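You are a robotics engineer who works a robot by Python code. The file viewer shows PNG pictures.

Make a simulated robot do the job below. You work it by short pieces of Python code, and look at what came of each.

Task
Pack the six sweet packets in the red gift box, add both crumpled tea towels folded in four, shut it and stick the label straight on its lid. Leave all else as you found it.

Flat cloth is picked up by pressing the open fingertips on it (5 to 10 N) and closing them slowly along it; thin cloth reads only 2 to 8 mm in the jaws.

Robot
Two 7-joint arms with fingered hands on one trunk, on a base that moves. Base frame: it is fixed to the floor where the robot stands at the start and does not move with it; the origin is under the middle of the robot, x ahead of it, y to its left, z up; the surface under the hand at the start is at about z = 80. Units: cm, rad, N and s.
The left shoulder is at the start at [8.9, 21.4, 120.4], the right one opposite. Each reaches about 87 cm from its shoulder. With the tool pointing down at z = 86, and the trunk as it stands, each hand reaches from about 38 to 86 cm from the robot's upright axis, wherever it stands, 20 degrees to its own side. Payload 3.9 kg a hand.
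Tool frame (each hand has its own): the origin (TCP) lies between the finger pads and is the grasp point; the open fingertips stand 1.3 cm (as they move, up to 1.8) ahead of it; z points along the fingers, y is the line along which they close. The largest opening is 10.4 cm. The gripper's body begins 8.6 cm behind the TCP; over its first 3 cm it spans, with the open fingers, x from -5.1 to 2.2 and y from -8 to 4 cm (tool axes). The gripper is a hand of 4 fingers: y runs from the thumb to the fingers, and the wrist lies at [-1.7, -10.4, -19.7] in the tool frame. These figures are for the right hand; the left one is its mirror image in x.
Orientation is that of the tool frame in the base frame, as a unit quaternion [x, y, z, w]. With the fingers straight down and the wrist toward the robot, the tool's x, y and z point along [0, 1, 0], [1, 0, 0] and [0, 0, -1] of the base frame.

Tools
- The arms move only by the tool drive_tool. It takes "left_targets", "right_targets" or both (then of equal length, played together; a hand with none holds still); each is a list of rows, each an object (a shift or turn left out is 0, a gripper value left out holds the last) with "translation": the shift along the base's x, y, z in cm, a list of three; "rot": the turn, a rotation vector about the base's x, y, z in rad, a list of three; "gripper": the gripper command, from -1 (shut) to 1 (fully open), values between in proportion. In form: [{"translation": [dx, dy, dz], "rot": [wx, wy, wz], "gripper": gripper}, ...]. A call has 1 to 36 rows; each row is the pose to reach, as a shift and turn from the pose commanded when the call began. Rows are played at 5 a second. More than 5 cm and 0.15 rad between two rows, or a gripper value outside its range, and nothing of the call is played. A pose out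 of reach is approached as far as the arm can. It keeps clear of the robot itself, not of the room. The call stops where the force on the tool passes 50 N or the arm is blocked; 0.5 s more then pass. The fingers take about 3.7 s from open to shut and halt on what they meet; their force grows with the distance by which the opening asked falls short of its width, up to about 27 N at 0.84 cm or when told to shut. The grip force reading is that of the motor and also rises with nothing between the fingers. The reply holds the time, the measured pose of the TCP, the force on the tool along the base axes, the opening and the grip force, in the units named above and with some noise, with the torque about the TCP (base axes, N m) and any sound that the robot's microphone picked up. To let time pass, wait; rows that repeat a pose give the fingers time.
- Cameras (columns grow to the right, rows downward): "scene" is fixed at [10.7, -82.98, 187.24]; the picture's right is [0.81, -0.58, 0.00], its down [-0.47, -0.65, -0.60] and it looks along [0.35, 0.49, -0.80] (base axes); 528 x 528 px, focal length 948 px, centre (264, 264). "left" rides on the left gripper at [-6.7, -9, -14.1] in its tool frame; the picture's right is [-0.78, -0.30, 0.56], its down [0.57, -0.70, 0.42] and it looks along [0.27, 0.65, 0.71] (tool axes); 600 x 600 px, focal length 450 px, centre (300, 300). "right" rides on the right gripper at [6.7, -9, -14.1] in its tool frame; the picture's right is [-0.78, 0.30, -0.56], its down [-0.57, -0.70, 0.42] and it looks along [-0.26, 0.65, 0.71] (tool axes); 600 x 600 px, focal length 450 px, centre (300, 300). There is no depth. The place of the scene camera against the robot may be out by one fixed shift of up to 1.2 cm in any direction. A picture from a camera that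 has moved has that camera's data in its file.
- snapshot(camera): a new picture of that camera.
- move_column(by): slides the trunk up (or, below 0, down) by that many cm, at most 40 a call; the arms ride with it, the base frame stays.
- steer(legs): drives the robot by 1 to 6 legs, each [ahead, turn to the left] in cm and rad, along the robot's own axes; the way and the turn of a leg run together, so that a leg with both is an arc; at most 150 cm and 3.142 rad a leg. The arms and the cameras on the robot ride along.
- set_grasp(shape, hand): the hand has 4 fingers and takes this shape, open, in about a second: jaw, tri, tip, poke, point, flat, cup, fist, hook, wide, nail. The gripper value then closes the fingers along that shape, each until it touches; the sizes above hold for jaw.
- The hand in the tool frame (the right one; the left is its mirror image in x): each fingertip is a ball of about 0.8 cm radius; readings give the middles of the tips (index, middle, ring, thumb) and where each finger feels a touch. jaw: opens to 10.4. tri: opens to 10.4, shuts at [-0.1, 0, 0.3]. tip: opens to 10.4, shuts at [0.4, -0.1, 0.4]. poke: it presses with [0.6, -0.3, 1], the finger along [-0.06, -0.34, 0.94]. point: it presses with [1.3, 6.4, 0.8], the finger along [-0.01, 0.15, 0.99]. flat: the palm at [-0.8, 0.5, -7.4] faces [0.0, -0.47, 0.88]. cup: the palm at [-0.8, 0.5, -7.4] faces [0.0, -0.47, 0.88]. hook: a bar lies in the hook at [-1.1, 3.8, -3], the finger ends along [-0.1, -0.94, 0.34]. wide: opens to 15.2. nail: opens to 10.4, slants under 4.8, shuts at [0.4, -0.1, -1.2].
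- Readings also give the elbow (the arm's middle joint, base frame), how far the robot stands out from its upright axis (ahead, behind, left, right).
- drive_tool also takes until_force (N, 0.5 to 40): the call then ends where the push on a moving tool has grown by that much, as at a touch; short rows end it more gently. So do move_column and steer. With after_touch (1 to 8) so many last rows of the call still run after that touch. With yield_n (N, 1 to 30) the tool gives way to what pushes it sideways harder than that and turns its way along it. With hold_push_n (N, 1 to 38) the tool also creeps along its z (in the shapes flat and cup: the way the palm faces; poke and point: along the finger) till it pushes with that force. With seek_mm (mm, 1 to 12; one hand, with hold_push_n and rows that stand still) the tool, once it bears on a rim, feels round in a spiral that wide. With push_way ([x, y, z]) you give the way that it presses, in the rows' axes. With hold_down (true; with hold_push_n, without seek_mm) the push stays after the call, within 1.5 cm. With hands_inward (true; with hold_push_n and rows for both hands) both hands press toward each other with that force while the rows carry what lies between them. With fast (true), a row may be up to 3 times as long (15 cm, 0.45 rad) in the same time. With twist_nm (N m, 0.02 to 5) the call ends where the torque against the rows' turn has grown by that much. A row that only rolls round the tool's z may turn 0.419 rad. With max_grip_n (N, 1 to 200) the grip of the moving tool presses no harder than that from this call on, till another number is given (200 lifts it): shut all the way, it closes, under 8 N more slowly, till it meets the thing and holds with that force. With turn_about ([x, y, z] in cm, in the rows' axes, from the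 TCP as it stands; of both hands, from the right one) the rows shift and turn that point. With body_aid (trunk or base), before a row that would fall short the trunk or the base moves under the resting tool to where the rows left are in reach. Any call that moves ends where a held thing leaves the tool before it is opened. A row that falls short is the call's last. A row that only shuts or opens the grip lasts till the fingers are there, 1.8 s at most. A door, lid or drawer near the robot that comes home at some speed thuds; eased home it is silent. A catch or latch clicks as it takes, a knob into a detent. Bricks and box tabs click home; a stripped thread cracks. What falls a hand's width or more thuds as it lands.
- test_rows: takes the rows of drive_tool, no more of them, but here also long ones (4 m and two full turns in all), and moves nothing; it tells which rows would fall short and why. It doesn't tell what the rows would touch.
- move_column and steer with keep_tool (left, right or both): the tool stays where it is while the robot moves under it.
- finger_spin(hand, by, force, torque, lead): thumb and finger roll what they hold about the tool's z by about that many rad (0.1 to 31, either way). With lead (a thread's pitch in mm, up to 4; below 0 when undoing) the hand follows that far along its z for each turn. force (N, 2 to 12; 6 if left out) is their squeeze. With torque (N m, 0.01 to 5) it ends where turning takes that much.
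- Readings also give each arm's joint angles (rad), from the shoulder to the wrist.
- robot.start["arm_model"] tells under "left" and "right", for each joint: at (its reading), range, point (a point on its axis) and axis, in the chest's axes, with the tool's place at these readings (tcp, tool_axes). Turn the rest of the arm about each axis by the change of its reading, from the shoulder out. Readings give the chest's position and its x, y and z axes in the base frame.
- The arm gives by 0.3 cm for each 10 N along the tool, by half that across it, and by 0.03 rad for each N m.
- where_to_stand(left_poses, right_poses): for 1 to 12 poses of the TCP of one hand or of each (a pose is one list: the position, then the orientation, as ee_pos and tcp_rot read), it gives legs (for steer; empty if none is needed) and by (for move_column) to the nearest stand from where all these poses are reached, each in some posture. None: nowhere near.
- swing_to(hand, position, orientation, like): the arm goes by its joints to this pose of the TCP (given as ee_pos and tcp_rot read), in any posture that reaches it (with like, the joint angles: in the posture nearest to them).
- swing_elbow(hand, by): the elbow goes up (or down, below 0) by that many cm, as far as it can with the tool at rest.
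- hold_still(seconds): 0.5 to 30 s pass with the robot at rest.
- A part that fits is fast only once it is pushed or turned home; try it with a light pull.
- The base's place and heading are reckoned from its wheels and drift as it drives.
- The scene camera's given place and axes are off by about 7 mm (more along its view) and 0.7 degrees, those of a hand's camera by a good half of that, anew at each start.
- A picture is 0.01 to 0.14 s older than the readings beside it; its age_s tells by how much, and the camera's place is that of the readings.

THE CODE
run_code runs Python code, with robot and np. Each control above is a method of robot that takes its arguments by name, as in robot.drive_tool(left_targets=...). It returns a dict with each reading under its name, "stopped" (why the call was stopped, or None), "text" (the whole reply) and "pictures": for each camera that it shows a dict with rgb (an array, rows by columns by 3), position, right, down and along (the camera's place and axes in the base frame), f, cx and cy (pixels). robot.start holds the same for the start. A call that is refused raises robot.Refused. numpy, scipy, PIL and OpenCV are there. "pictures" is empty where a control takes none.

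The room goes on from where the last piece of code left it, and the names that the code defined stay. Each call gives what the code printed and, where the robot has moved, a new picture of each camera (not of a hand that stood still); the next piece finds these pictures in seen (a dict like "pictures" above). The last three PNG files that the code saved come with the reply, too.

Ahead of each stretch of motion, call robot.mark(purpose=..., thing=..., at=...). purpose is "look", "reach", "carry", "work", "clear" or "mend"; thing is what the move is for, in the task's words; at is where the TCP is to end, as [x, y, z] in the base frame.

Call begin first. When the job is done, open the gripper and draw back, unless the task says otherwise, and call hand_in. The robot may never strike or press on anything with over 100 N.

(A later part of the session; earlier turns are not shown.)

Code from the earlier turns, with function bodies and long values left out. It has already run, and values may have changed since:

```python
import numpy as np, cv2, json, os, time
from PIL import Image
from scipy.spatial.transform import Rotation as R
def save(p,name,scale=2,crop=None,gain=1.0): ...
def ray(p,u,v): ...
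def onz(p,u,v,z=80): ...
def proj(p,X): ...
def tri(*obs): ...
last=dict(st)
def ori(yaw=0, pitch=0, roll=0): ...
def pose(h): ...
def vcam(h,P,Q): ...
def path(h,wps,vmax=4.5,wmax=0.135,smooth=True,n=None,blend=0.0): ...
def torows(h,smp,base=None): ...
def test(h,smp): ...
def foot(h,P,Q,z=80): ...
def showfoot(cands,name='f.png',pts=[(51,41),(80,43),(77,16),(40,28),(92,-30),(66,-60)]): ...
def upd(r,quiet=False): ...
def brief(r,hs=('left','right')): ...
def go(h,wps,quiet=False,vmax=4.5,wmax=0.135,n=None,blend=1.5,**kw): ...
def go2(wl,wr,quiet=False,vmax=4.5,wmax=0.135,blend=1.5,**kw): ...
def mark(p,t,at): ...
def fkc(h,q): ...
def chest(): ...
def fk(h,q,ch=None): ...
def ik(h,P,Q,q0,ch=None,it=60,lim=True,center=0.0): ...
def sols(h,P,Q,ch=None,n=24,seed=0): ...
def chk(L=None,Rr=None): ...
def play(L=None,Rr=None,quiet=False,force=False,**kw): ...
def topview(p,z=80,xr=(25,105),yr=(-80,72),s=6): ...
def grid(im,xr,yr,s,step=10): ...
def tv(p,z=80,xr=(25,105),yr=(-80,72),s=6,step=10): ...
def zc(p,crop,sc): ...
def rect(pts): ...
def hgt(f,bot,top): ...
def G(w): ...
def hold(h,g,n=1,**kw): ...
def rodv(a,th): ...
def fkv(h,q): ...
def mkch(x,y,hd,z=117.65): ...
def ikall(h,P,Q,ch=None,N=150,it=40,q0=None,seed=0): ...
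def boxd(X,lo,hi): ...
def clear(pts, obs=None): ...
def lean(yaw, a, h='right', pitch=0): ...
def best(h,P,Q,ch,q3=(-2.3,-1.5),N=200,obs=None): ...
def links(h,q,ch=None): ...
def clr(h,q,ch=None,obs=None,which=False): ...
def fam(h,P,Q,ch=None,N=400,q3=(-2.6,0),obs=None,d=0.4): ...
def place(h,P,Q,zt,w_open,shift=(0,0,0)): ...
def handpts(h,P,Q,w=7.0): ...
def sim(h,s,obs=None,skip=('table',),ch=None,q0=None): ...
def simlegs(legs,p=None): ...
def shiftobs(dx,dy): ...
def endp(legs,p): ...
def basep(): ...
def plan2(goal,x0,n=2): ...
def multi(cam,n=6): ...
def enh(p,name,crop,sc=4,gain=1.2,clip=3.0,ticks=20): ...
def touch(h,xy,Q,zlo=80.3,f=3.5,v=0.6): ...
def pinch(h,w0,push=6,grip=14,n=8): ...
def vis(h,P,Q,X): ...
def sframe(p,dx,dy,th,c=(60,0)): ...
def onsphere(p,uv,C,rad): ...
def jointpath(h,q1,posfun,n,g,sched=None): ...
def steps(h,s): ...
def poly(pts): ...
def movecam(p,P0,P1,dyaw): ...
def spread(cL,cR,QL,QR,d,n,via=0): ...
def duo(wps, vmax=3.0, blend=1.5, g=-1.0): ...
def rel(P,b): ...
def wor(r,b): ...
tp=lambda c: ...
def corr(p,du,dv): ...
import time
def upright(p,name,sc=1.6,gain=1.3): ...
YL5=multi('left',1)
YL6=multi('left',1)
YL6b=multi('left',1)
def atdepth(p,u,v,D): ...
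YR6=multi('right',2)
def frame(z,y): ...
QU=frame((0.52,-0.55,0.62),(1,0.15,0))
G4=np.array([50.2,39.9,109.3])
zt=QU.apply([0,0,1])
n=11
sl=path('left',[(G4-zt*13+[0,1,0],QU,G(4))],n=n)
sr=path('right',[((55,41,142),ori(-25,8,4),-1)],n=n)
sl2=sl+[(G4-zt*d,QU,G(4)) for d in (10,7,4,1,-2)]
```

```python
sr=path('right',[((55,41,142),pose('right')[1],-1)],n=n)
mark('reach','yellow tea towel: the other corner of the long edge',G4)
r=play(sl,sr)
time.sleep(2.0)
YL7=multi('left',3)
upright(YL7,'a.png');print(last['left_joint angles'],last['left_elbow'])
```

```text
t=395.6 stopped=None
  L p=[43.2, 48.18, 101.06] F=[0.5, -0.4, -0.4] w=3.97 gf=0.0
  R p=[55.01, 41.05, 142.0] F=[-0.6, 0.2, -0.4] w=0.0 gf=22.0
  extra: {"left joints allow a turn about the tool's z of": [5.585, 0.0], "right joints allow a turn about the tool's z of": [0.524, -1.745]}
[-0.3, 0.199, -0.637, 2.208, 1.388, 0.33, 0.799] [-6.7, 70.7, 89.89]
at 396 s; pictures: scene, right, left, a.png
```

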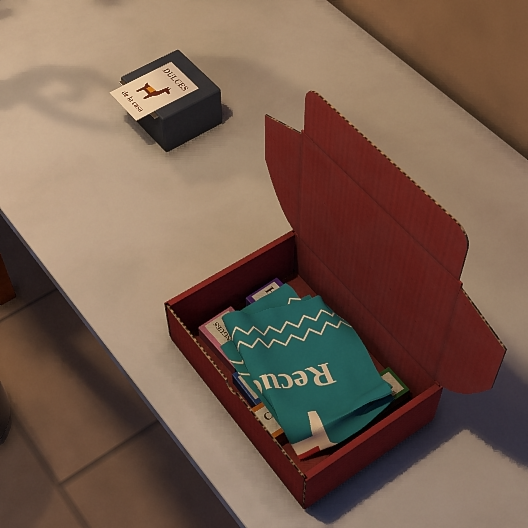

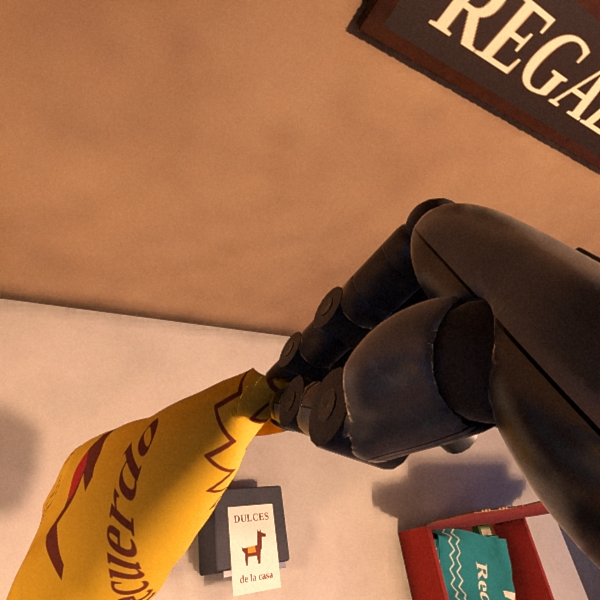

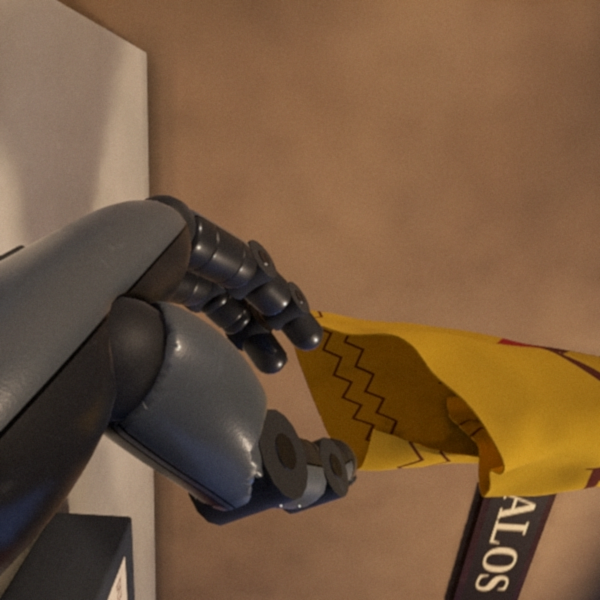

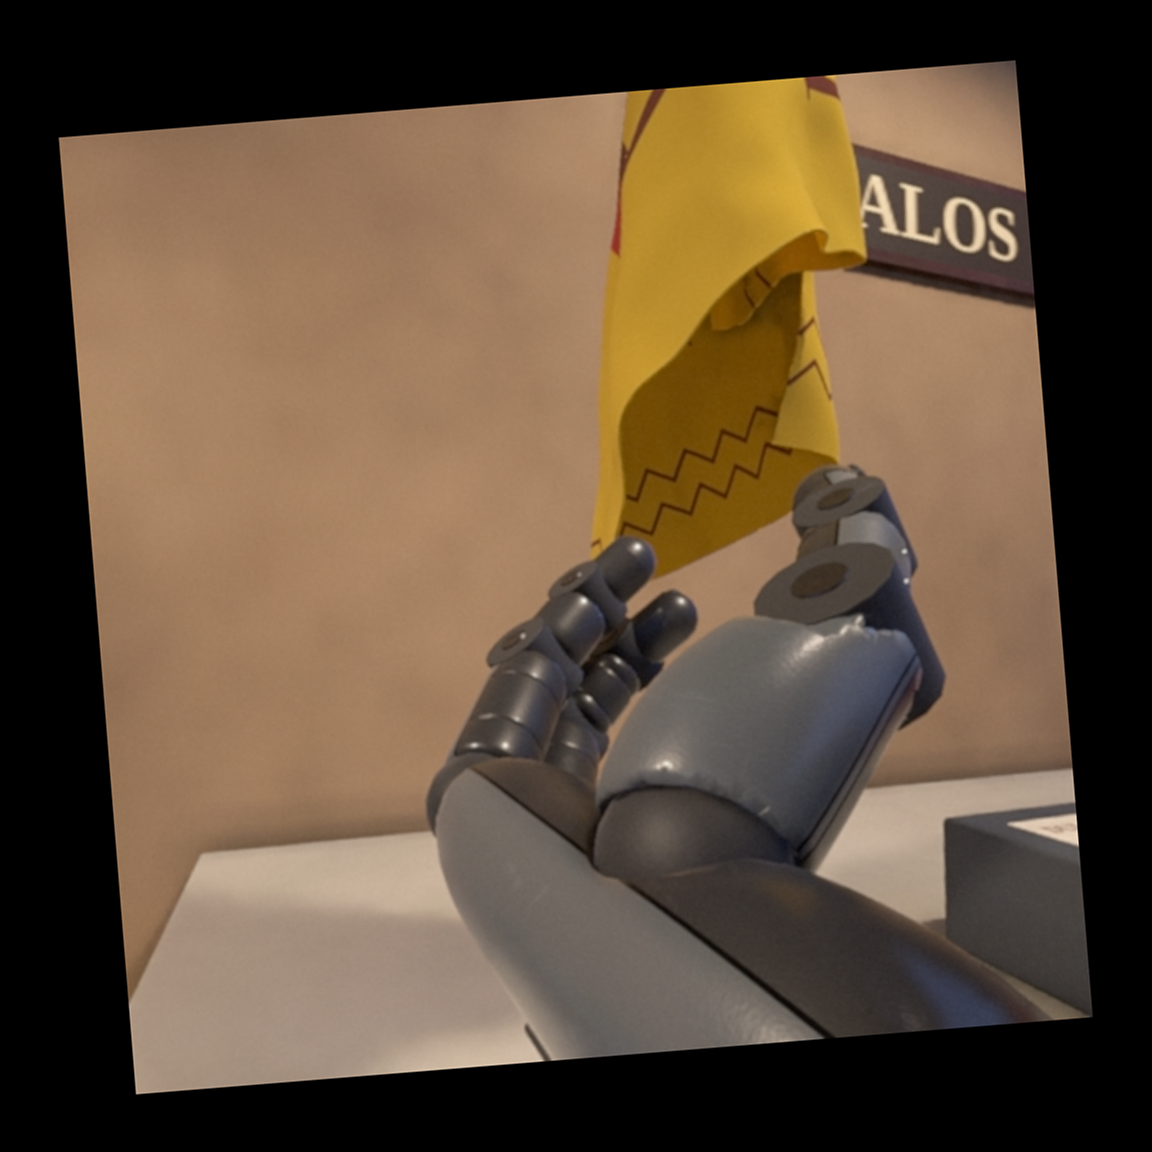

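```python
YL7=multi('left',4)
a=enh(YL7,None,(330,370,510,510),sc=6,gain=1.5,clip=2)
print([atdepth(YL7,375,430,D).round(1).tolist() for D in (26,29,32,35)])
P,Q=pose('left')
r=go('left',[(P+zt*4.5+[0,-1.5,0],QU,G(4))],vmax=2)
YL8=multi('left',4)
b=enh(YL8,None,(330,350,510,490),sc=6,gain=1.5,clip=2)
Image.fromarray(a).save('a.png');Image.fromarray(b).save('b.png')
```

```text
[[49.7, 42.2, 106.2], [52.3, 40.6, 107.0], [54.9, 38.9, 107.7], [57.5, 37.2, 108.5]]
t=397.4 stopped=None
  L p=[45.65, 44.2, 103.84] F=[0.7, -0.5, -0.3] w=3.97 gf=0.0
  extra: {"left joints allow a turn about the tool's z of": [6.283, -3.316]}
at 397 s; pictures: scene, left, a.png, b.png
```

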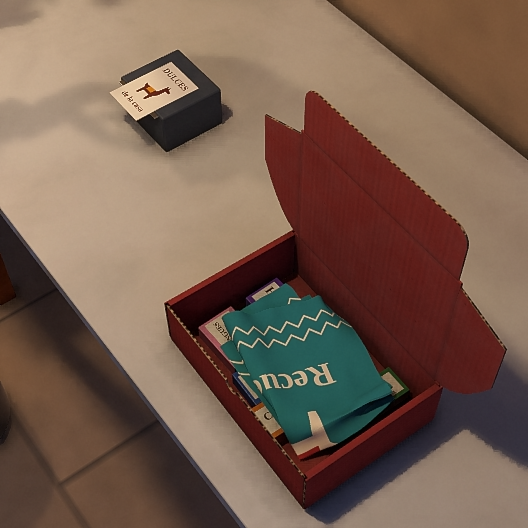

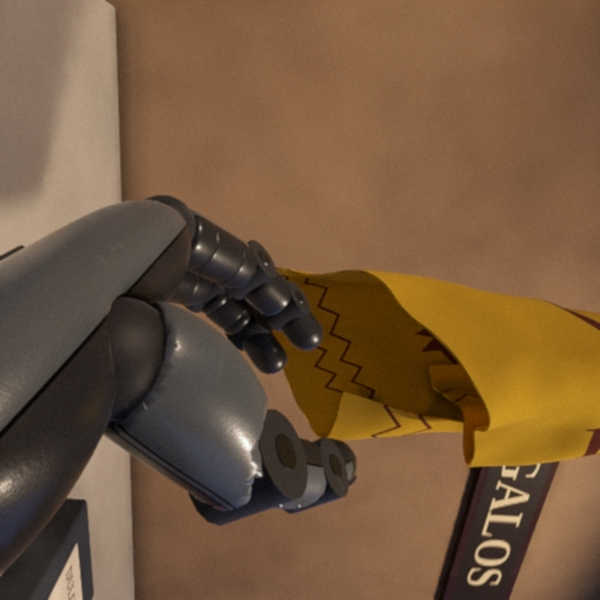

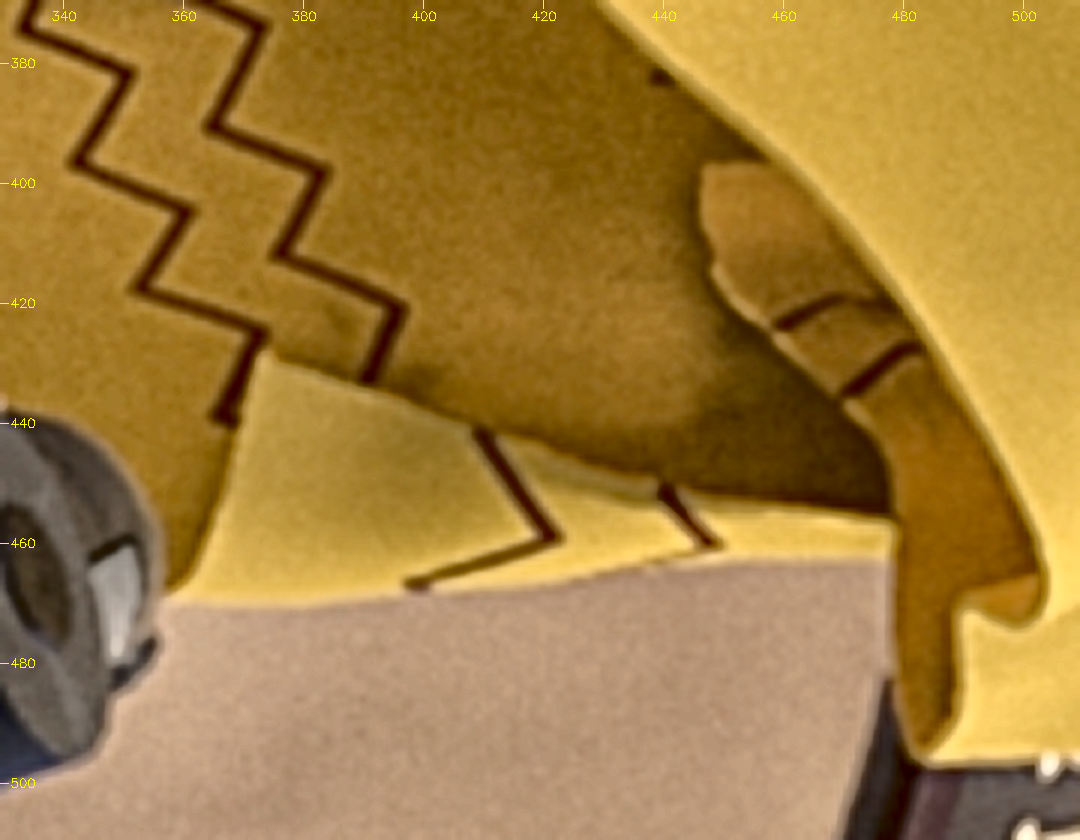

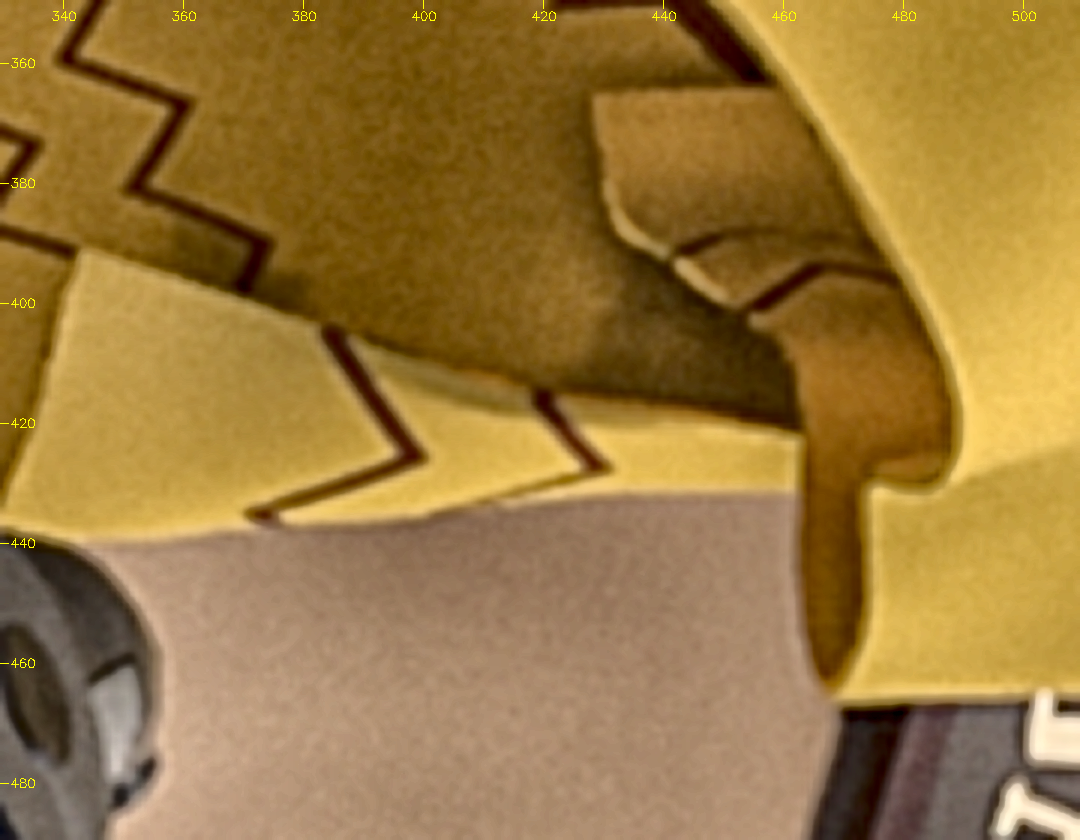

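```python
pts={'K4':[(373,428),(342.5,391)],'zo_end':[(409.5,441),(384.5,404.5)],'zo_pk':[(422,459),(399,425.5)],'zo_v':[(398,467),(372,435.5)],'zi_end':[(440,451),(419.5,415.5)],'zi_pk':[(448.5,460.5),(430,427.5)],'back1':[(396.5,420.5),(374,390)],'back2':[(375.5,412),(351.5,381)],'back3':[(383.5,398),(361,367)],'K1z':[(470,435.5),(454.5,401.5)],'leg':[(483,495),(467,464)],'leg2':[(500,474),(483,431)]}
X={}
for k,(a,b) in pts.items():
    x,e=tri((YL7,*a),(YL8,*b));X[k]=x;print(k,x.round(2),e)
A=np.array([X[k] for k in ('K4','zo_end','zo_pk','zo_v')]);u,s_,vt=np.linalg.svd(A-A.mean(0));print(vt[2],np.linalg.norm(X['zo_end']-X['K4']),np.linalg.norm(X['zo_end']-X['zo_v']),np.linalg.norm(X['zo_end']-X['zi_end']))
P,Q=pose('left');print(P,P+Q.apply(np.array(last['left_fingertips'])))
im=enh(YL8,None,(220,280,420,500),sc=4,gain=1.4,clip=2)
for t in P+Q.apply(np.array(last['left_fingertips']))[[0,1,3]]:
    u,v=proj(YL8,t)[:2];d=np.dot(t-np.array(YL8['position']),YL8['along']);cv2.circle(im,(int((u-220+0.5)*4),int((v-280+0.5)*4)),int(0.8*450/d*4),(0,255,0),1)
Image.fromarray(im).save('a.png')
```

```text
K4 [ 53.88  39.66 107.28] [0.01, 0.01]
zo_end [ 53.11  39.36 109.7 ] [0.02, 0.02]
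zo_pk [ 53.08  38.02 110.8 ] [0.02, 0.02]
zo_v [ 53.57  36.89 109.42] [0.01, 0.01]
zi_end [ 52.65  39.05 111.73] [0.04, 0.04]
zi_pk [ 53.3   37.88 112.78] [0.05, 0.05]
back1 [ 59.94  36.62 110.89] [0.01, 0.01]
back2 [ 60.83  36.77 109.26] [0.01, 0.01]
back3 [ 62.51  37.22 110.24] [0.0, 0.0]
K1z [ 55.13  38.76 114.85] [0.03, 0.03]
leg [ 50.38  37.59 114.02] [0.02, 0.02]
leg2 [ 46.35  42.31 112.09] [0.0, 0.0]
[-0.95 -0.13 -0.29] 2.5596801503928215 2.5317932870672304 2.100653745339029
[ 45.65  44.2  103.84] [[ 48.05  45.83 103.82]
 [ 48.32  44.4  102.47]
 [ 42.53  44.77  98.51]
 [ 43.38  42.73 104.94]]
at 397 s; pictures: a.png
```

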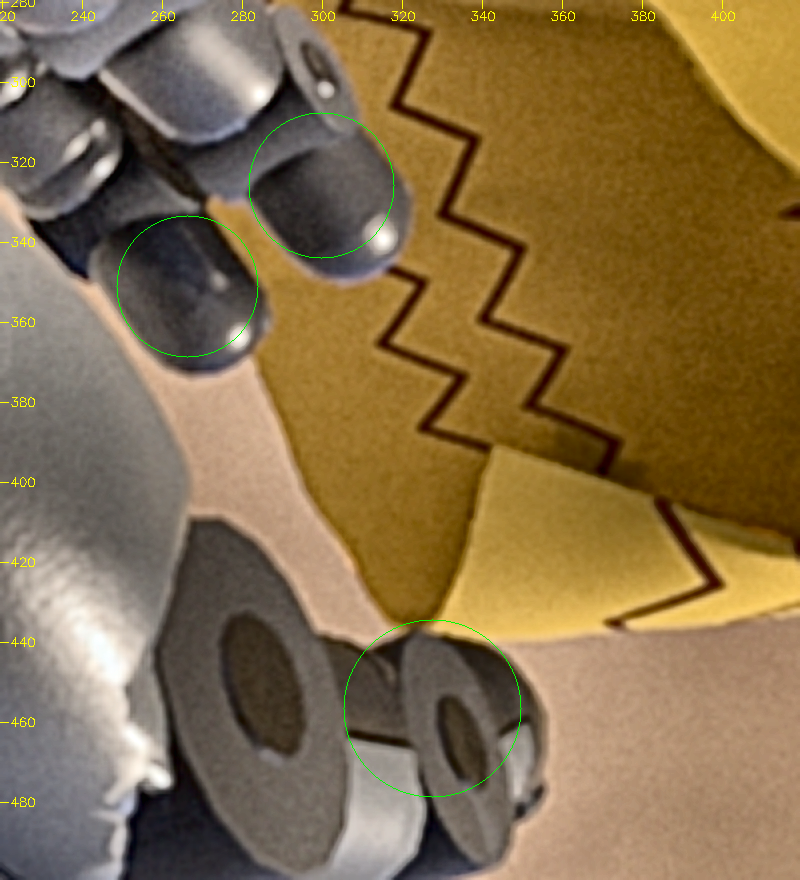

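```python
a=enh(YL7,None,(290,290,510,490),sc=4,gain=1.5,clip=2);b=enh(YL8,None,(270,240,490,440),sc=4,gain=1.5,clip=2)
Image.fromarray(np.hstack([a,b])).save('a.png')
def edge_pts(p,seed):
    # snap a rough polyline to the strongest brightness step
    g=cv2.GaussianBlur(np.asarray(p['rgb'],np.float32)[...,1],(0,0),1.0);seed=np.array(seed,float)
    from scipy.ndimage import map_coordinates
    t=np.r_[0,np.cumsum(np.linalg.norm(np.diff(seed,axis=0),axis=1))];out=[]
    for s in np.arange(0,t[-1],1.0):
        f=lambda s:np.array([np.interp(s,t,seed[:,0]),np.interp(s,t,seed[:,1])])
        c=f(s);d=f(min(s+3,t[-1]))-f(max(s-3,0));d/=np.linalg.norm(d);n_=np.array([d[1],-d[0]]);k=np.arange(-7,7.1,0.25)
        v=map_coordinates(g,(c[None]+k[:,None]*n_).T[::-1],order=1);i=np.argmax(np.gradient(v));out.append(c+k[i]*n_)
    return np.array(out)
e7=edge_pts(YL7,[(352,335),(375,333),(395,335),(412,347),(432,372),(460,397),(485,430),(502,462)])
e8=edge_pts(YL8,[(330,273),(355,270),(375,274),(390,289),(412,315),(450,352),(475,392),(488,415)])
E=[]
for uv in e8[::12]:
    o,d=ray(YL8,*uv);ts=np.arange(12,42,0.1);Xs=o+ts[:,None]*d;pu=proj(YL7,Xs)
    dd=np.linalg.norm(pu[:,None]-e7[None],axis=2).min(1);i=dd.argmin();E.append(Xs[i]);print(uv.round(0),Xs[i].round(1),dd[i].round(1),(dd<1.5).sum())
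```

```text
[330. 272.] [ 51.2  47.6 105.3] 0.3 13
[342. 271.] [ 50.6  47.8 105.7] 0.4 12
[354. 270.] [ 50.5  48.  106.3] 0.1 14
[366. 272.] [ 49.6  48.1 106.7] 0.4 17
[376. 276.] [ 48.9  48.1 107. ] 0.1 21
[385. 284.] [ 48.1  48.  107.2] 0.0 37
[392. 294.] [ 47.3  47.8 107.4] 0.1 42
[400. 303.] [ 46.9  47.6 107.7] 0.2 33
[407. 313.] [ 47.4  47.1 108.2] 0.1 22
[417. 320.] [ 47.1  46.9 108.5] 0.1 19
[426. 328.] [ 46.6  46.7 108.8] 0.2 24
[435. 336.] [ 46.9  46.3 109.4] 0.2 22
[443. 345.] [ 47.   45.9 109.8] 0.2 28
[452. 353.] [ 45.6  46.2 109.6] 0.1 33
[460. 362.] [ 44.8  46.1 109.6] 0.2 34
[467. 372.] [ 44.   46.1 109.6] 0.1 41
[473. 383.] [ 44.1  45.7 109.9] 0.2 41
[479. 393.] [ 43.7  45.5 110. ] 0.2 57
[484. 404.] [ 43.8  45.  110.4] 0.7 36
at 397 s; pictures: a.png
```

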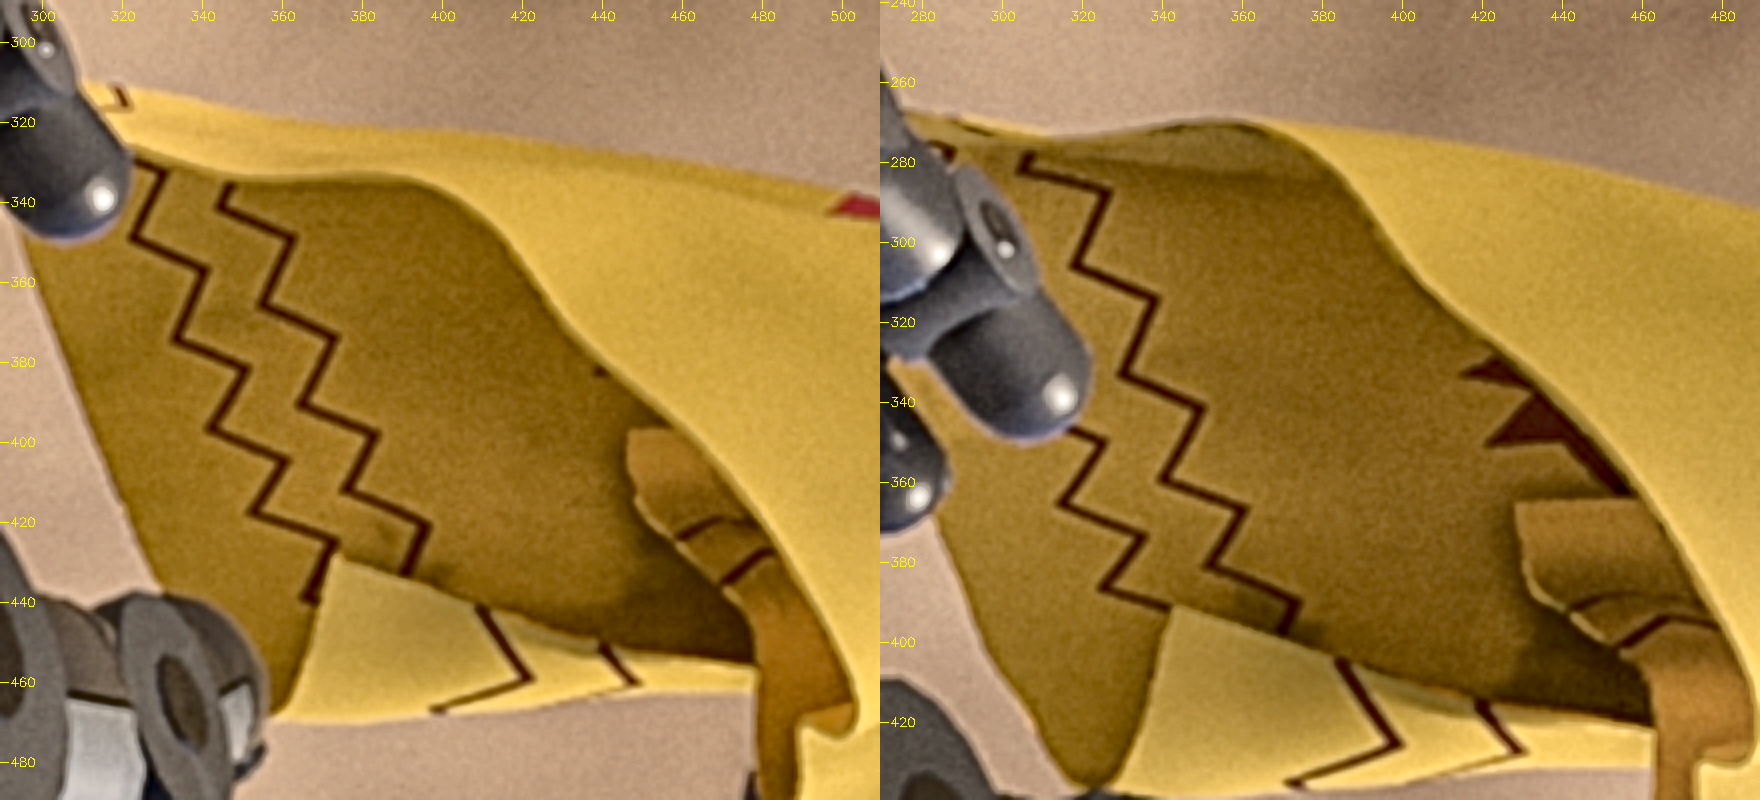

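```python
YL7c=corr(YL7,4,5);YL8c=corr(YL8,4,5)
Xc={k:tri((YL7c,*a),(YL8c,*b))[0] for k,(a,b) in pts.items()}
tgt=Xc['zo_v']*0.8+Xc['zo_end']*0.2+np.array([0.05,0,-0.2]);print(Xc['K4'].round(1),tgt.round(2))
T4=tgt-zt*0.35
mark('reach','yellow tea towel: the other corner of the long edge',T4)
r=go('left',[(T4-zt*5.5,QU,G(4)),(T4,QU,G(3.6))],vmax=1.8,blend=1.0)
YL9=multi('left',3)
enh(YL9,'a.png',(200,240,500,520),sc=3.5,gain=1.5,clip=2)
```

```text
[ 54.4  39.7 107.1] [ 54.14  37.32 109.15]
t=399.5 stopped=None
  L p=[53.9, 37.54, 109.0] F=[0.5, -0.7, -0.3] w=3.58 gf=0.0
  extra: {"left joints allow a turn about the tool's z of": [6.283, -0.698]}
at 399 s; pictures: scene, left, a.png
```

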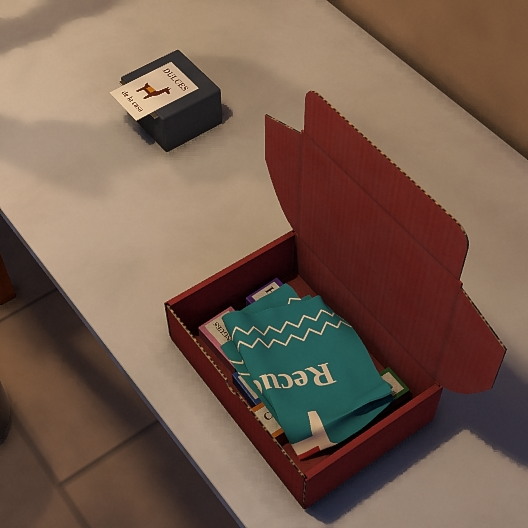

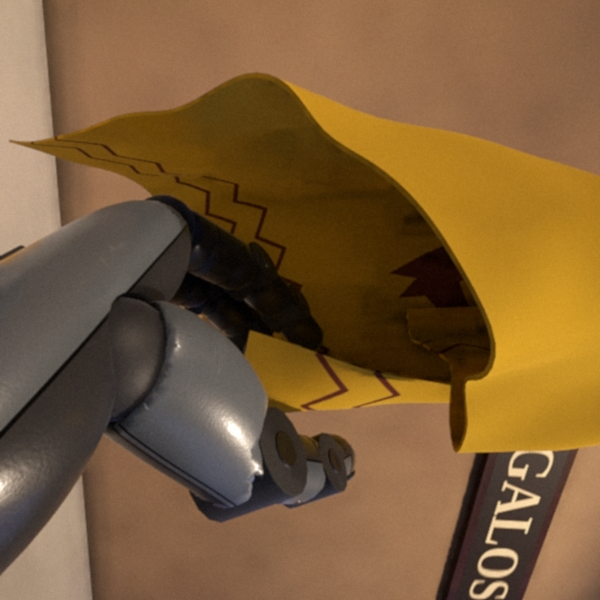

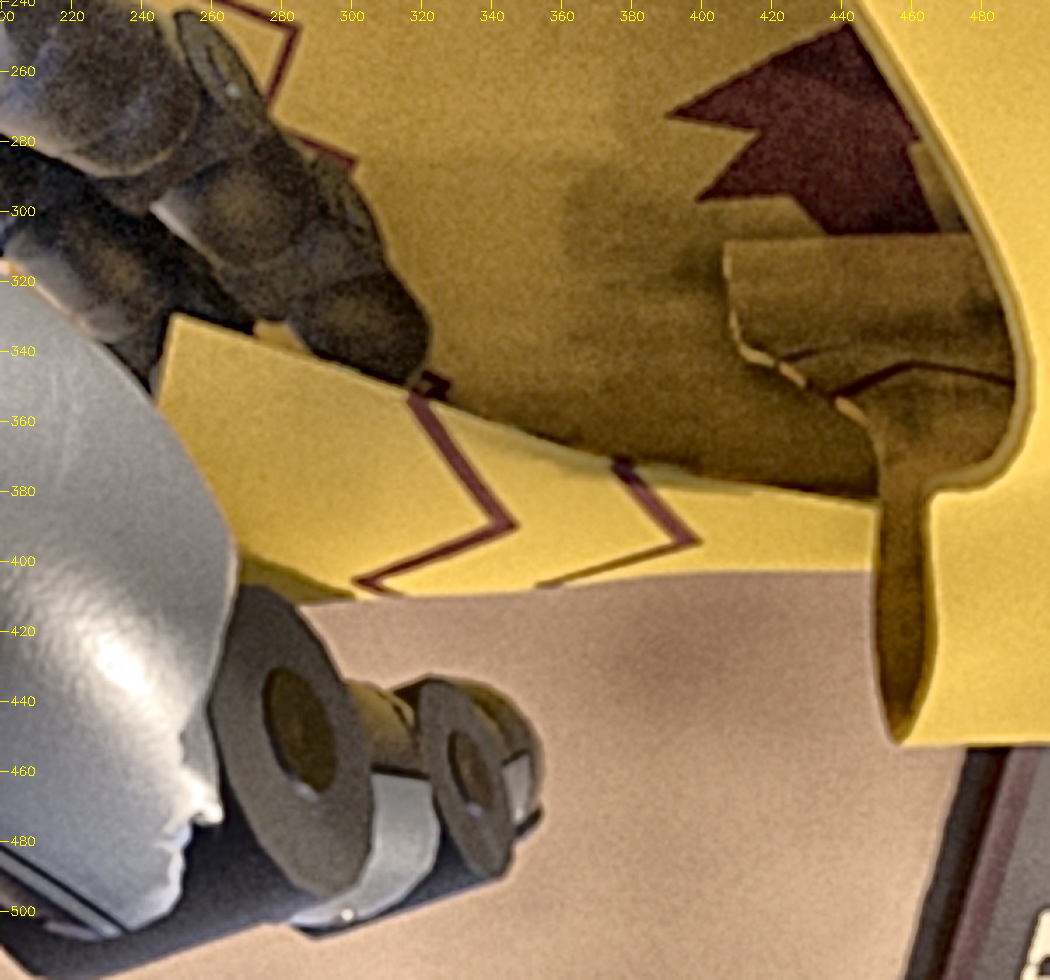

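```python
YL9c=corr(YL9,4,5);P,Q=pose('left')
for k,b in [('K4',(249,330)),('zo_v',(302,406)),('zo_end',(318,353))]:
    x,e=tri((YL8c,*pts[k][1]),(YL9c,*b));print(k,x.round(2),e,Q.inv().apply(x-P).round(2))
x=Q.inv().apply(tri((YL8c,*pts['zo_v'][1]),(YL9c,302,406))[0]-P)
assert np.linalg.norm(x-[0.3,0,0.7])<1.0
r=hold('left',-1.0,n=2,max_grip_n=22)
print(last['left_fingertips'])
YL10=multi('left',3)
enh(YL10,'a.png',(200,240,500,520),sc=3.5,gain=1.5,clip=2)
```

```text
K4 [ 53.16  40.29 106.82] [0.06, 0.06] [-0.45  1.27 -3.32]
zo_v [ 53.12  37.44 108.99] [0.08, 0.08] [-0.   -0.7  -0.36]
zo_end [ 52.98  39.69 109.36] [0.07, 0.07] [-1.85  0.07 -1.47]
Traceback (most recent call last):
  File "code159", line 5, in <module>
    assert np.linalg.norm(x-[0.3,0,0.7])<1.0
           ^^^^^^^^^^^^^^^^^^^^^^^^^^^^^^^^^
AssertionError
at 399 s; pictures: none, as the robot has not moved
```

```python
Pn=P-zt*0.4+Q.apply([0,-0.3,0])
r=play([(Pn,Q,G(2.8)),(Pn,Q,-1),(Pn,Q,-1)],max_grip_n=22)
print(last['left_fingertips'])
YL10=multi('left',3)
enh(YL10,'a.png',(200,240,500,520),sc=3.5,gain=1.5,clip=2)
```

```text
t=402.3 stopped=None
  L p=[53.46, 37.63, 108.79] F=[0.8, -0.6, -0.2] w=0.0 gf=21.4
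  extra: {'left_mean force': [0.73, -0.66, -0.28], 'right_mean force': [-1.13, 0.45, -0.55], "left joints allow a turn about the tool's z of": [6.283, -0.698]}
[[-0.72, 0.34, 0.53], [1.08, 0.11, 0.28], [3.05, -0.76, -6.08], [0.22, -0.85, 0.36]]
at 402 s; pictures: scene, left, a.png
```

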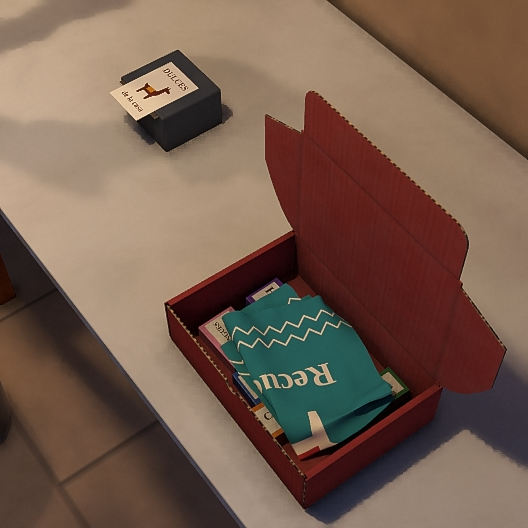

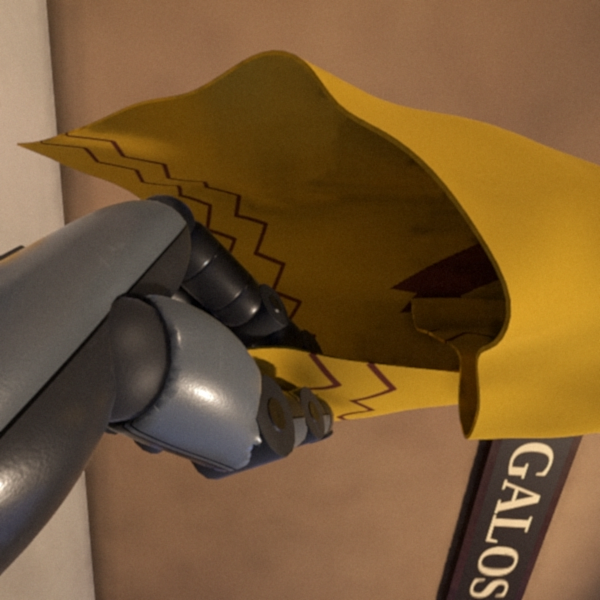

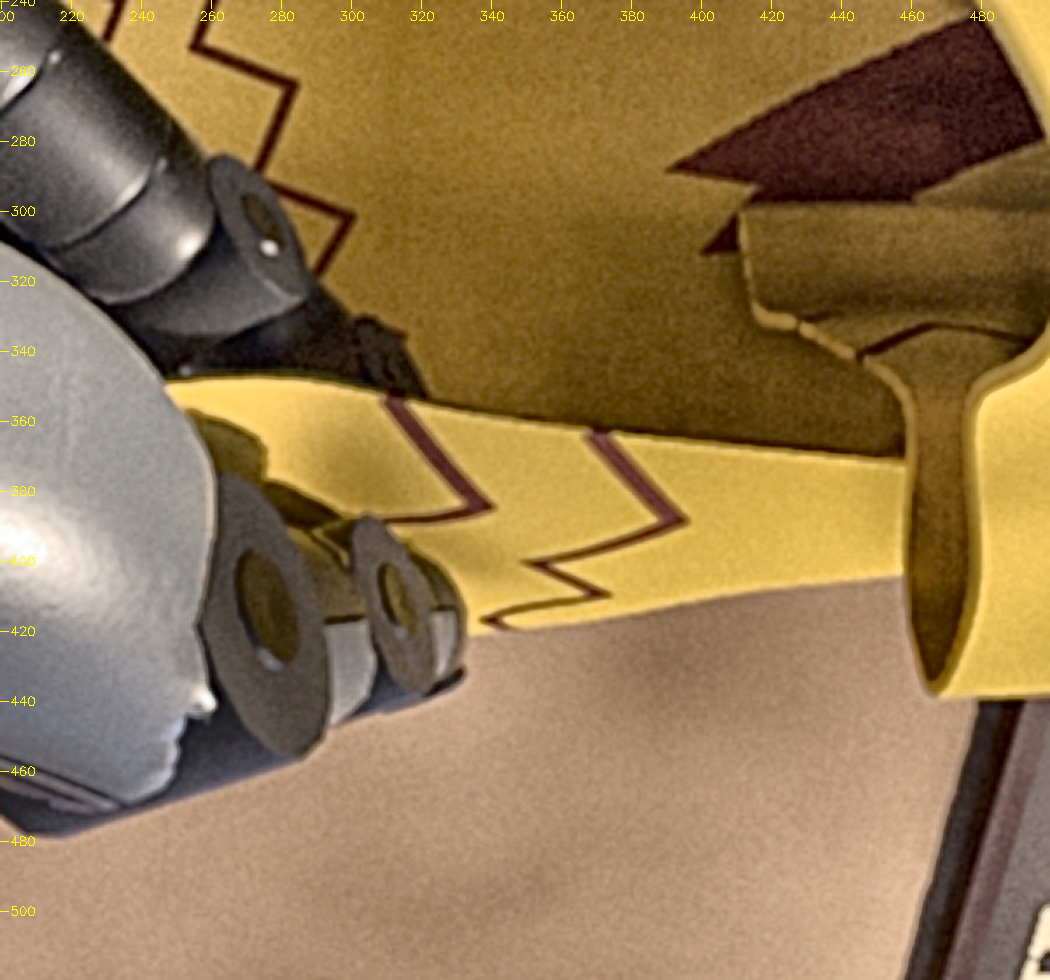

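```python
for cL,QL,cR,QR in [((40,53,125),ori(20,10,-50),(66,42,125),ori(0,0,0)),((41,54,128),ori(15,10,-40),(66,41,124),ori(20,0,0))]:
    sl,sr=spread(cL,cR,QL,QR,2.0,20)
    print(chk(sl,sr)[1][:300].split('\n')[0]);sim('left',sl);sim('right',sr)
    print([np.round(x[0]).tolist() for x in sl[::4]],[np.round(x[0]).tolist() for x in sr[::4]])
```

```text
left hand would fall short: row 8, 9, 10, 11, 12, 13, 14, 15, 16, 17, 18, 19, 20 (row 8: joint 5 at its end (1 is at the shoulder); short by 0.7 cm and 0.035 rad; another posture of the arm reaches the last pose; with body_aid the robot looks for a place from which the rows are in reach)
sim: n=20 ikfail=13 arm 9.9 (table1 row 0) hand 20.8 (holder row 0) qend=[ 0.47  0.81 -0.64  2.4   2.84  0.87 -0.2 ]
sim: n=20 ikfail=0 arm 32.4 (wall4 row 19) hand 25.1 (wall row 19) qend=[ 2.17  0.69 -1.77  1.14  1.78 -1.2   0.91]
[[53.0, 38.0, 109.0], [48.0, 42.0, 111.0], [45.0, 46.0, 114.0], [42.0, 49.0, 118.0], [40.0, 51.0, 122.0]] [[56.0, 41.0, 142.0], [60.0, 41.0, 139.0], [63.0, 40.0, 136.0], [65.0, 41.0, 132.0], [66.0, 41.0, 128.0]]
left hand would fall short: row 7, 8, 9, 10, 11, 12, 13, 14, 15, 16, 17, 18, 19, 20 (row 7: joint 5 at its end (1 is at the shoulder); short by 0.6 cm and 0.035 rad; another posture of the arm reaches the last pose; with body_aid the robot looks for a place from which the rows are in reach)
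sim: n=20 ikfail=14 arm 9.9 (table1 row 0) hand 20.9 (holder row 0) qend=[ 0.46  0.79 -0.64  2.37  2.82  0.84 -0.17]
sim: n=20 ikfail=0 arm 31.4 (wall4 row 19) hand 24.1 (wall row 19) qend=[ 2.08  0.79 -1.66  1.17  1.86 -1.1   0.51]
[[53.0, 38.0, 109.0], [48.0, 43.0, 111.0], [44.0, 46.0, 115.0], [42.0, 50.0, 120.0], [41.0, 53.0, 125.0]] [[56.0, 41.0, 142.0], [60.0, 40.0, 140.0], [63.0, 40.0, 136.0], [65.0, 40.0, 132.0], [66.0, 40.0, 127.0]]
at 402 s; pictures: scene
```

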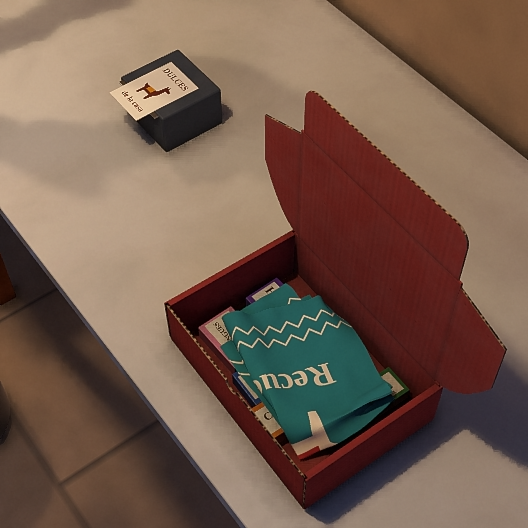

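```python
print(last['left_joint angles'],last['right_joint angles'])
for cL,QL in [((41,54,128),ori(15,10,-40)),((44,54,134),ori(10,10,-20)),((46,52,138),ori(0,10,0))]:
    q,m,pts_=ikall('left',cL,QL)
    k=(q[:,5]<0)&(q[:,4]>-0.5)&(q[:,0]>-0.5)
    q=q[k];m=m[k];d=np.linalg.norm(q-np.array(last['left_joint angles']),axis=1)
    i=np.argsort(d-2*m)[:3];print(cL,q[i].round(2),m[i].round(2))
```

```text
[0.382, 0.208, -0.75, 1.916, 2.012, 0.723, 0.438] [2.508, 0.721, -1.772, 1.129, 1.848, -1.62, 1.283]
(41, 54, 128) [[ 1.02  1.29 -0.25  2.49  1.24 -1.43  1.8 ]
 [ 1.01  1.28 -0.24  2.49  1.24 -1.44  1.79]
 [ 0.4   2.44  0.29  2.45  1.81 -0.48  1.83]] [0.02 0.02 0.06]
(44, 54, 134) [[ 1.62  1.23 -0.67  2.14  1.43 -1.63  1.51]
 [ 1.63  1.24 -0.68  2.14  1.44 -1.63  1.52]
 [ 1.75  1.32 -0.82  2.15  1.5  -1.53  1.52]] [0.37 0.37 0.36]
(46, 52, 138) [[ 2.4   1.18 -1.49  1.85  1.71 -1.45  1.17]
 [ 2.06  1.1  -1.06  1.85  1.52 -1.68  1.18]
 [ 1.9   1.   -0.85  1.84  1.4  -1.82  1.17]] [0.55 0.33 0.19]
at 402 s; pictures: none, as the robot has not moved
```

```python
cL=np.array([44,55,134.]);QL=ori(10,10,-20);cR=np.array([65,38,124.]);QR=ori(15,0,0)
q1=[1.7,1.28,-0.76,2.15,1.47,-1.57,1.52]
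n=26
sl0,sr=spread(cL,cR,QL,QR,2.0,n)
PP=np.array([pose('left')[0]]+[x[0] for x in sl0])
pf=lambda t:np.array([np.interp(t*n,np.arange(n+1),PP[:,k]) for k in range(3)])
sl,qs=jointpath('left',q1,pf,n,-1.0)
prev=pose('left')[1]
for i,(p,Q,g) in enumerate(sl):
    if i%3==0 or i==n-1: print(i,p.round(0),Q.apply([0,0,1]).round(2),Q.apply([0,-1,0]).round(2),round((Q*prev.inv()).magnitude(),3),round(np.linalg.norm(p-sr[i][0]),1),qs[i].round(2))
    prev=Q
print(chk(sl,sr)[1][:400])
```

```text
0 [ 53.  38. 109.] [ 0.45 -0.63  0.63] [-0.89 -0.4   0.24] 0.101 33.0 [ 0.38  0.28 -0.75  1.94  1.99  0.63  0.48]
3 [ 50.  41. 111.] [ 0.22 -0.8   0.55] [-0.97 -0.24  0.03] 0.11 31.7 [ 0.37  0.55 -0.7   2.08  1.93  0.37  0.6 ]
6 [ 48.  44. 113.] [ 0.   -0.95  0.31] [-0.99 -0.05 -0.14] 0.129 30.6 [ 0.42  0.84 -0.61  2.18  1.87  0.11  0.73]
9 [ 46.  47. 116.] [-0.12 -0.99 -0.08] [-0.96  0.14 -0.25] 0.145 29.8 [ 0.54  1.14 -0.52  2.26  1.8  -0.16  0.85]
12 [ 44.  49. 119.] [-0.11 -0.87 -0.47] [-0.93  0.26 -0.26] 0.132 29.1 [ 0.75  1.39 -0.49  2.32  1.74 -0.42  0.98]
15 [ 43.  51. 122.] [-0.02 -0.69 -0.72] [-0.94  0.26 -0.23] 0.096 28.7 [ 1.    1.53 -0.53  2.35  1.68 -0.69  1.1 ]
18 [ 43.  53. 126.] [ 0.09 -0.54 -0.84] [-0.96  0.18 -0.21] 0.072 28.4 [ 1.25  1.54 -0.6   2.34  1.62 -0.95  1.23]
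21 [ 43.  54. 130.] [ 0.17 -0.42 -0.89] [-0.98  0.05 -0.21] 0.065 28.4 [ 1.47  1.48 -0.67  2.29  1.55 -1.22  1.35]
24 [ 44.  55. 133.] [ 0.23 -0.33 -0.92] [-0.97 -0.13 -0.2 ] 0.068 28.6 [ 1.65  1.36 -0.74  2.19  1.49 -1.48  1.48]
25 [ 44.  55. 134.] [ 0.24 -0.29 -0.93] [-0.96 -0.19 -0.19] 0.07 28.8 [ 1.69  1.32 -0.76  2.16  1.47 -1.57  1.52]
every row is in reach
left fingertips at the last pose, as now bent (base frame): [[44.6, 54.2, 133.9], [44.0, 55.9, 133.4], [41.5, 59.5, 138.7], [43.2, 54.9, 133.5]]
right fingertips at the last pose, as now bent (base frame): [[65.4, 38.8, 123.5], [65.0, 36.8, 123.8], [65.3, 34.9, 130.6], [64.5, 37.9, 123.7]]
at 402 s; pictures: scene
```

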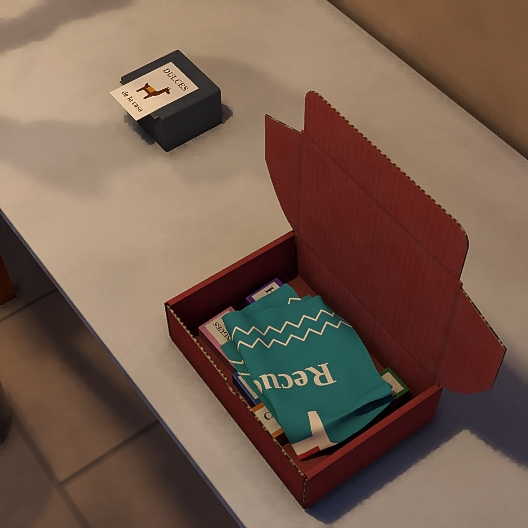

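```python
mark('work','yellow tea towel: unroll it between both hands',cL)
r=play(sl,sr)
print(last['left_joint angles'])
time.sleep(1.0)
YL11=multi('left',2);YR11=multi('right',2)
```

```text
t=408.2 stopped=None
  L p=[44.06, 54.93, 134.04] F=[0.6, -0.6, -0.5] w=0.0 gf=22.3
  R p=[64.99, 37.87, 124.03] F=[-1.1, 0.4, -0.4] w=0.0 gf=21.8
  extra: {"left joints allow a turn about the tool's z of": [2.793, -2.269], "right joints allow a turn about the tool's z of": [1.396, -0.873]}
[1.703, 1.33, -0.771, 2.169, 1.47, -1.559, 1.525]
at 410 s; pictures: scene, right, left
```

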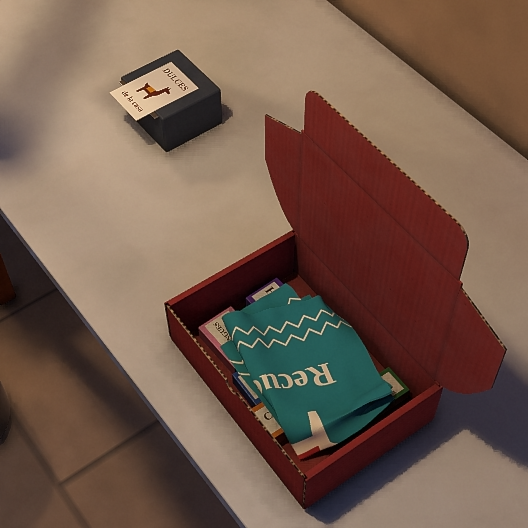

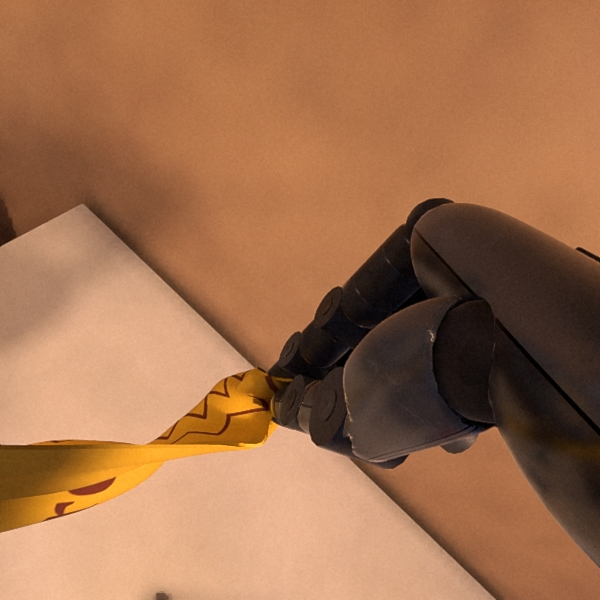

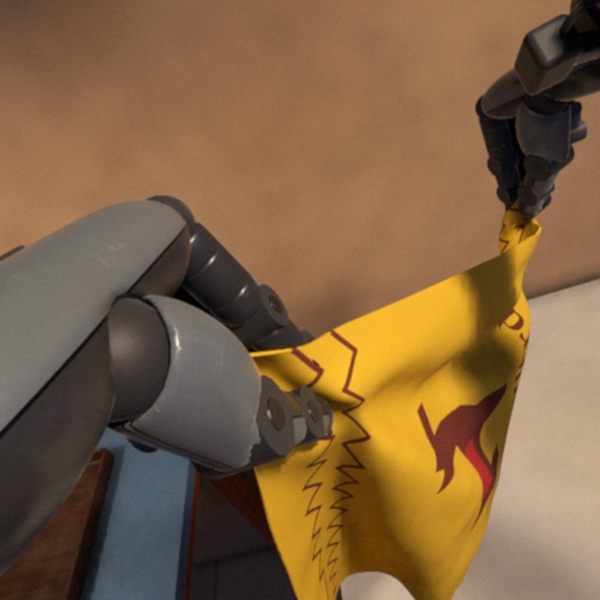

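```python
n=16
for cL,QL in [((48,56,140),ori(0,10,30)),((49,56,140),ori(0,10,20))]:
    sl,sr=spread(cL,(52,39,114.5),QL,ori(-20,0,70),0.5,n)
    ok,t=chk(sl,sr);print(t[:300].split('\n')[0]);sim('left',sl);sim('right',sr)
    if ok: break
print(max(np.linalg.norm(a[0]-b[0]) for a,b in zip(sl,sr)))
mark('mend','yellow tea towel: let the wrung corner go',(52,39,114.5))
r=play(sl,sr)
YL11=multi('left',1);YR11=multi('right',1)
P,Q=pose('right')
r=play(Rr=[(P,Q,G(2.5)),(P,Q,G(4))],quiet=True)
r=go('right',[((48,31,111),ori(-22,0,78),G(4.5))],vmax=3)
time.sleep(2.2)
YR12=multi('right',1);YL12=multi('left',1)
upright(YR12,'a.png')
```

```text
every row is in reach
sim: n=16 ikfail=0 arm 40.4 (table0 row 0) hand 43.5 (wall row 15) qend=[ 2.12  0.9  -1.16  1.66  1.24 -1.99  0.83]
sim: n=16 ikfail=0 arm 26.2 (holder3 row 15) hand 25.7 (wall row 0) qend=[ 1.14  1.56 -1.3   2.31  0.04 -0.48  2.98]
30.907118921051183
t=415.8 stopped=None
  L p=[47.97, 56.02, 139.99] F=[0.7, -0.5, -0.9] w=0.0 gf=21.9
  R p=[51.96, 39.04, 114.55] F=[-1.7, 0.1, -0.2] w=0.0 gf=21.8
  extra: {"left joints allow a turn about the tool's z of": [1.745, -1.396], "right joints allow a turn about the tool's z of": [2.443, -6.283]}
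t=419.8 stopped=None
  R p=[47.96, 30.99, 111.1] F=[-1.9, -0.2, -0.4] w=4.48 gf=0.1
  extra: {"right joints allow a turn about the tool's z of": [2.618, -6.283]}
at 422 s; pictures: scene, right, left, a.png
```

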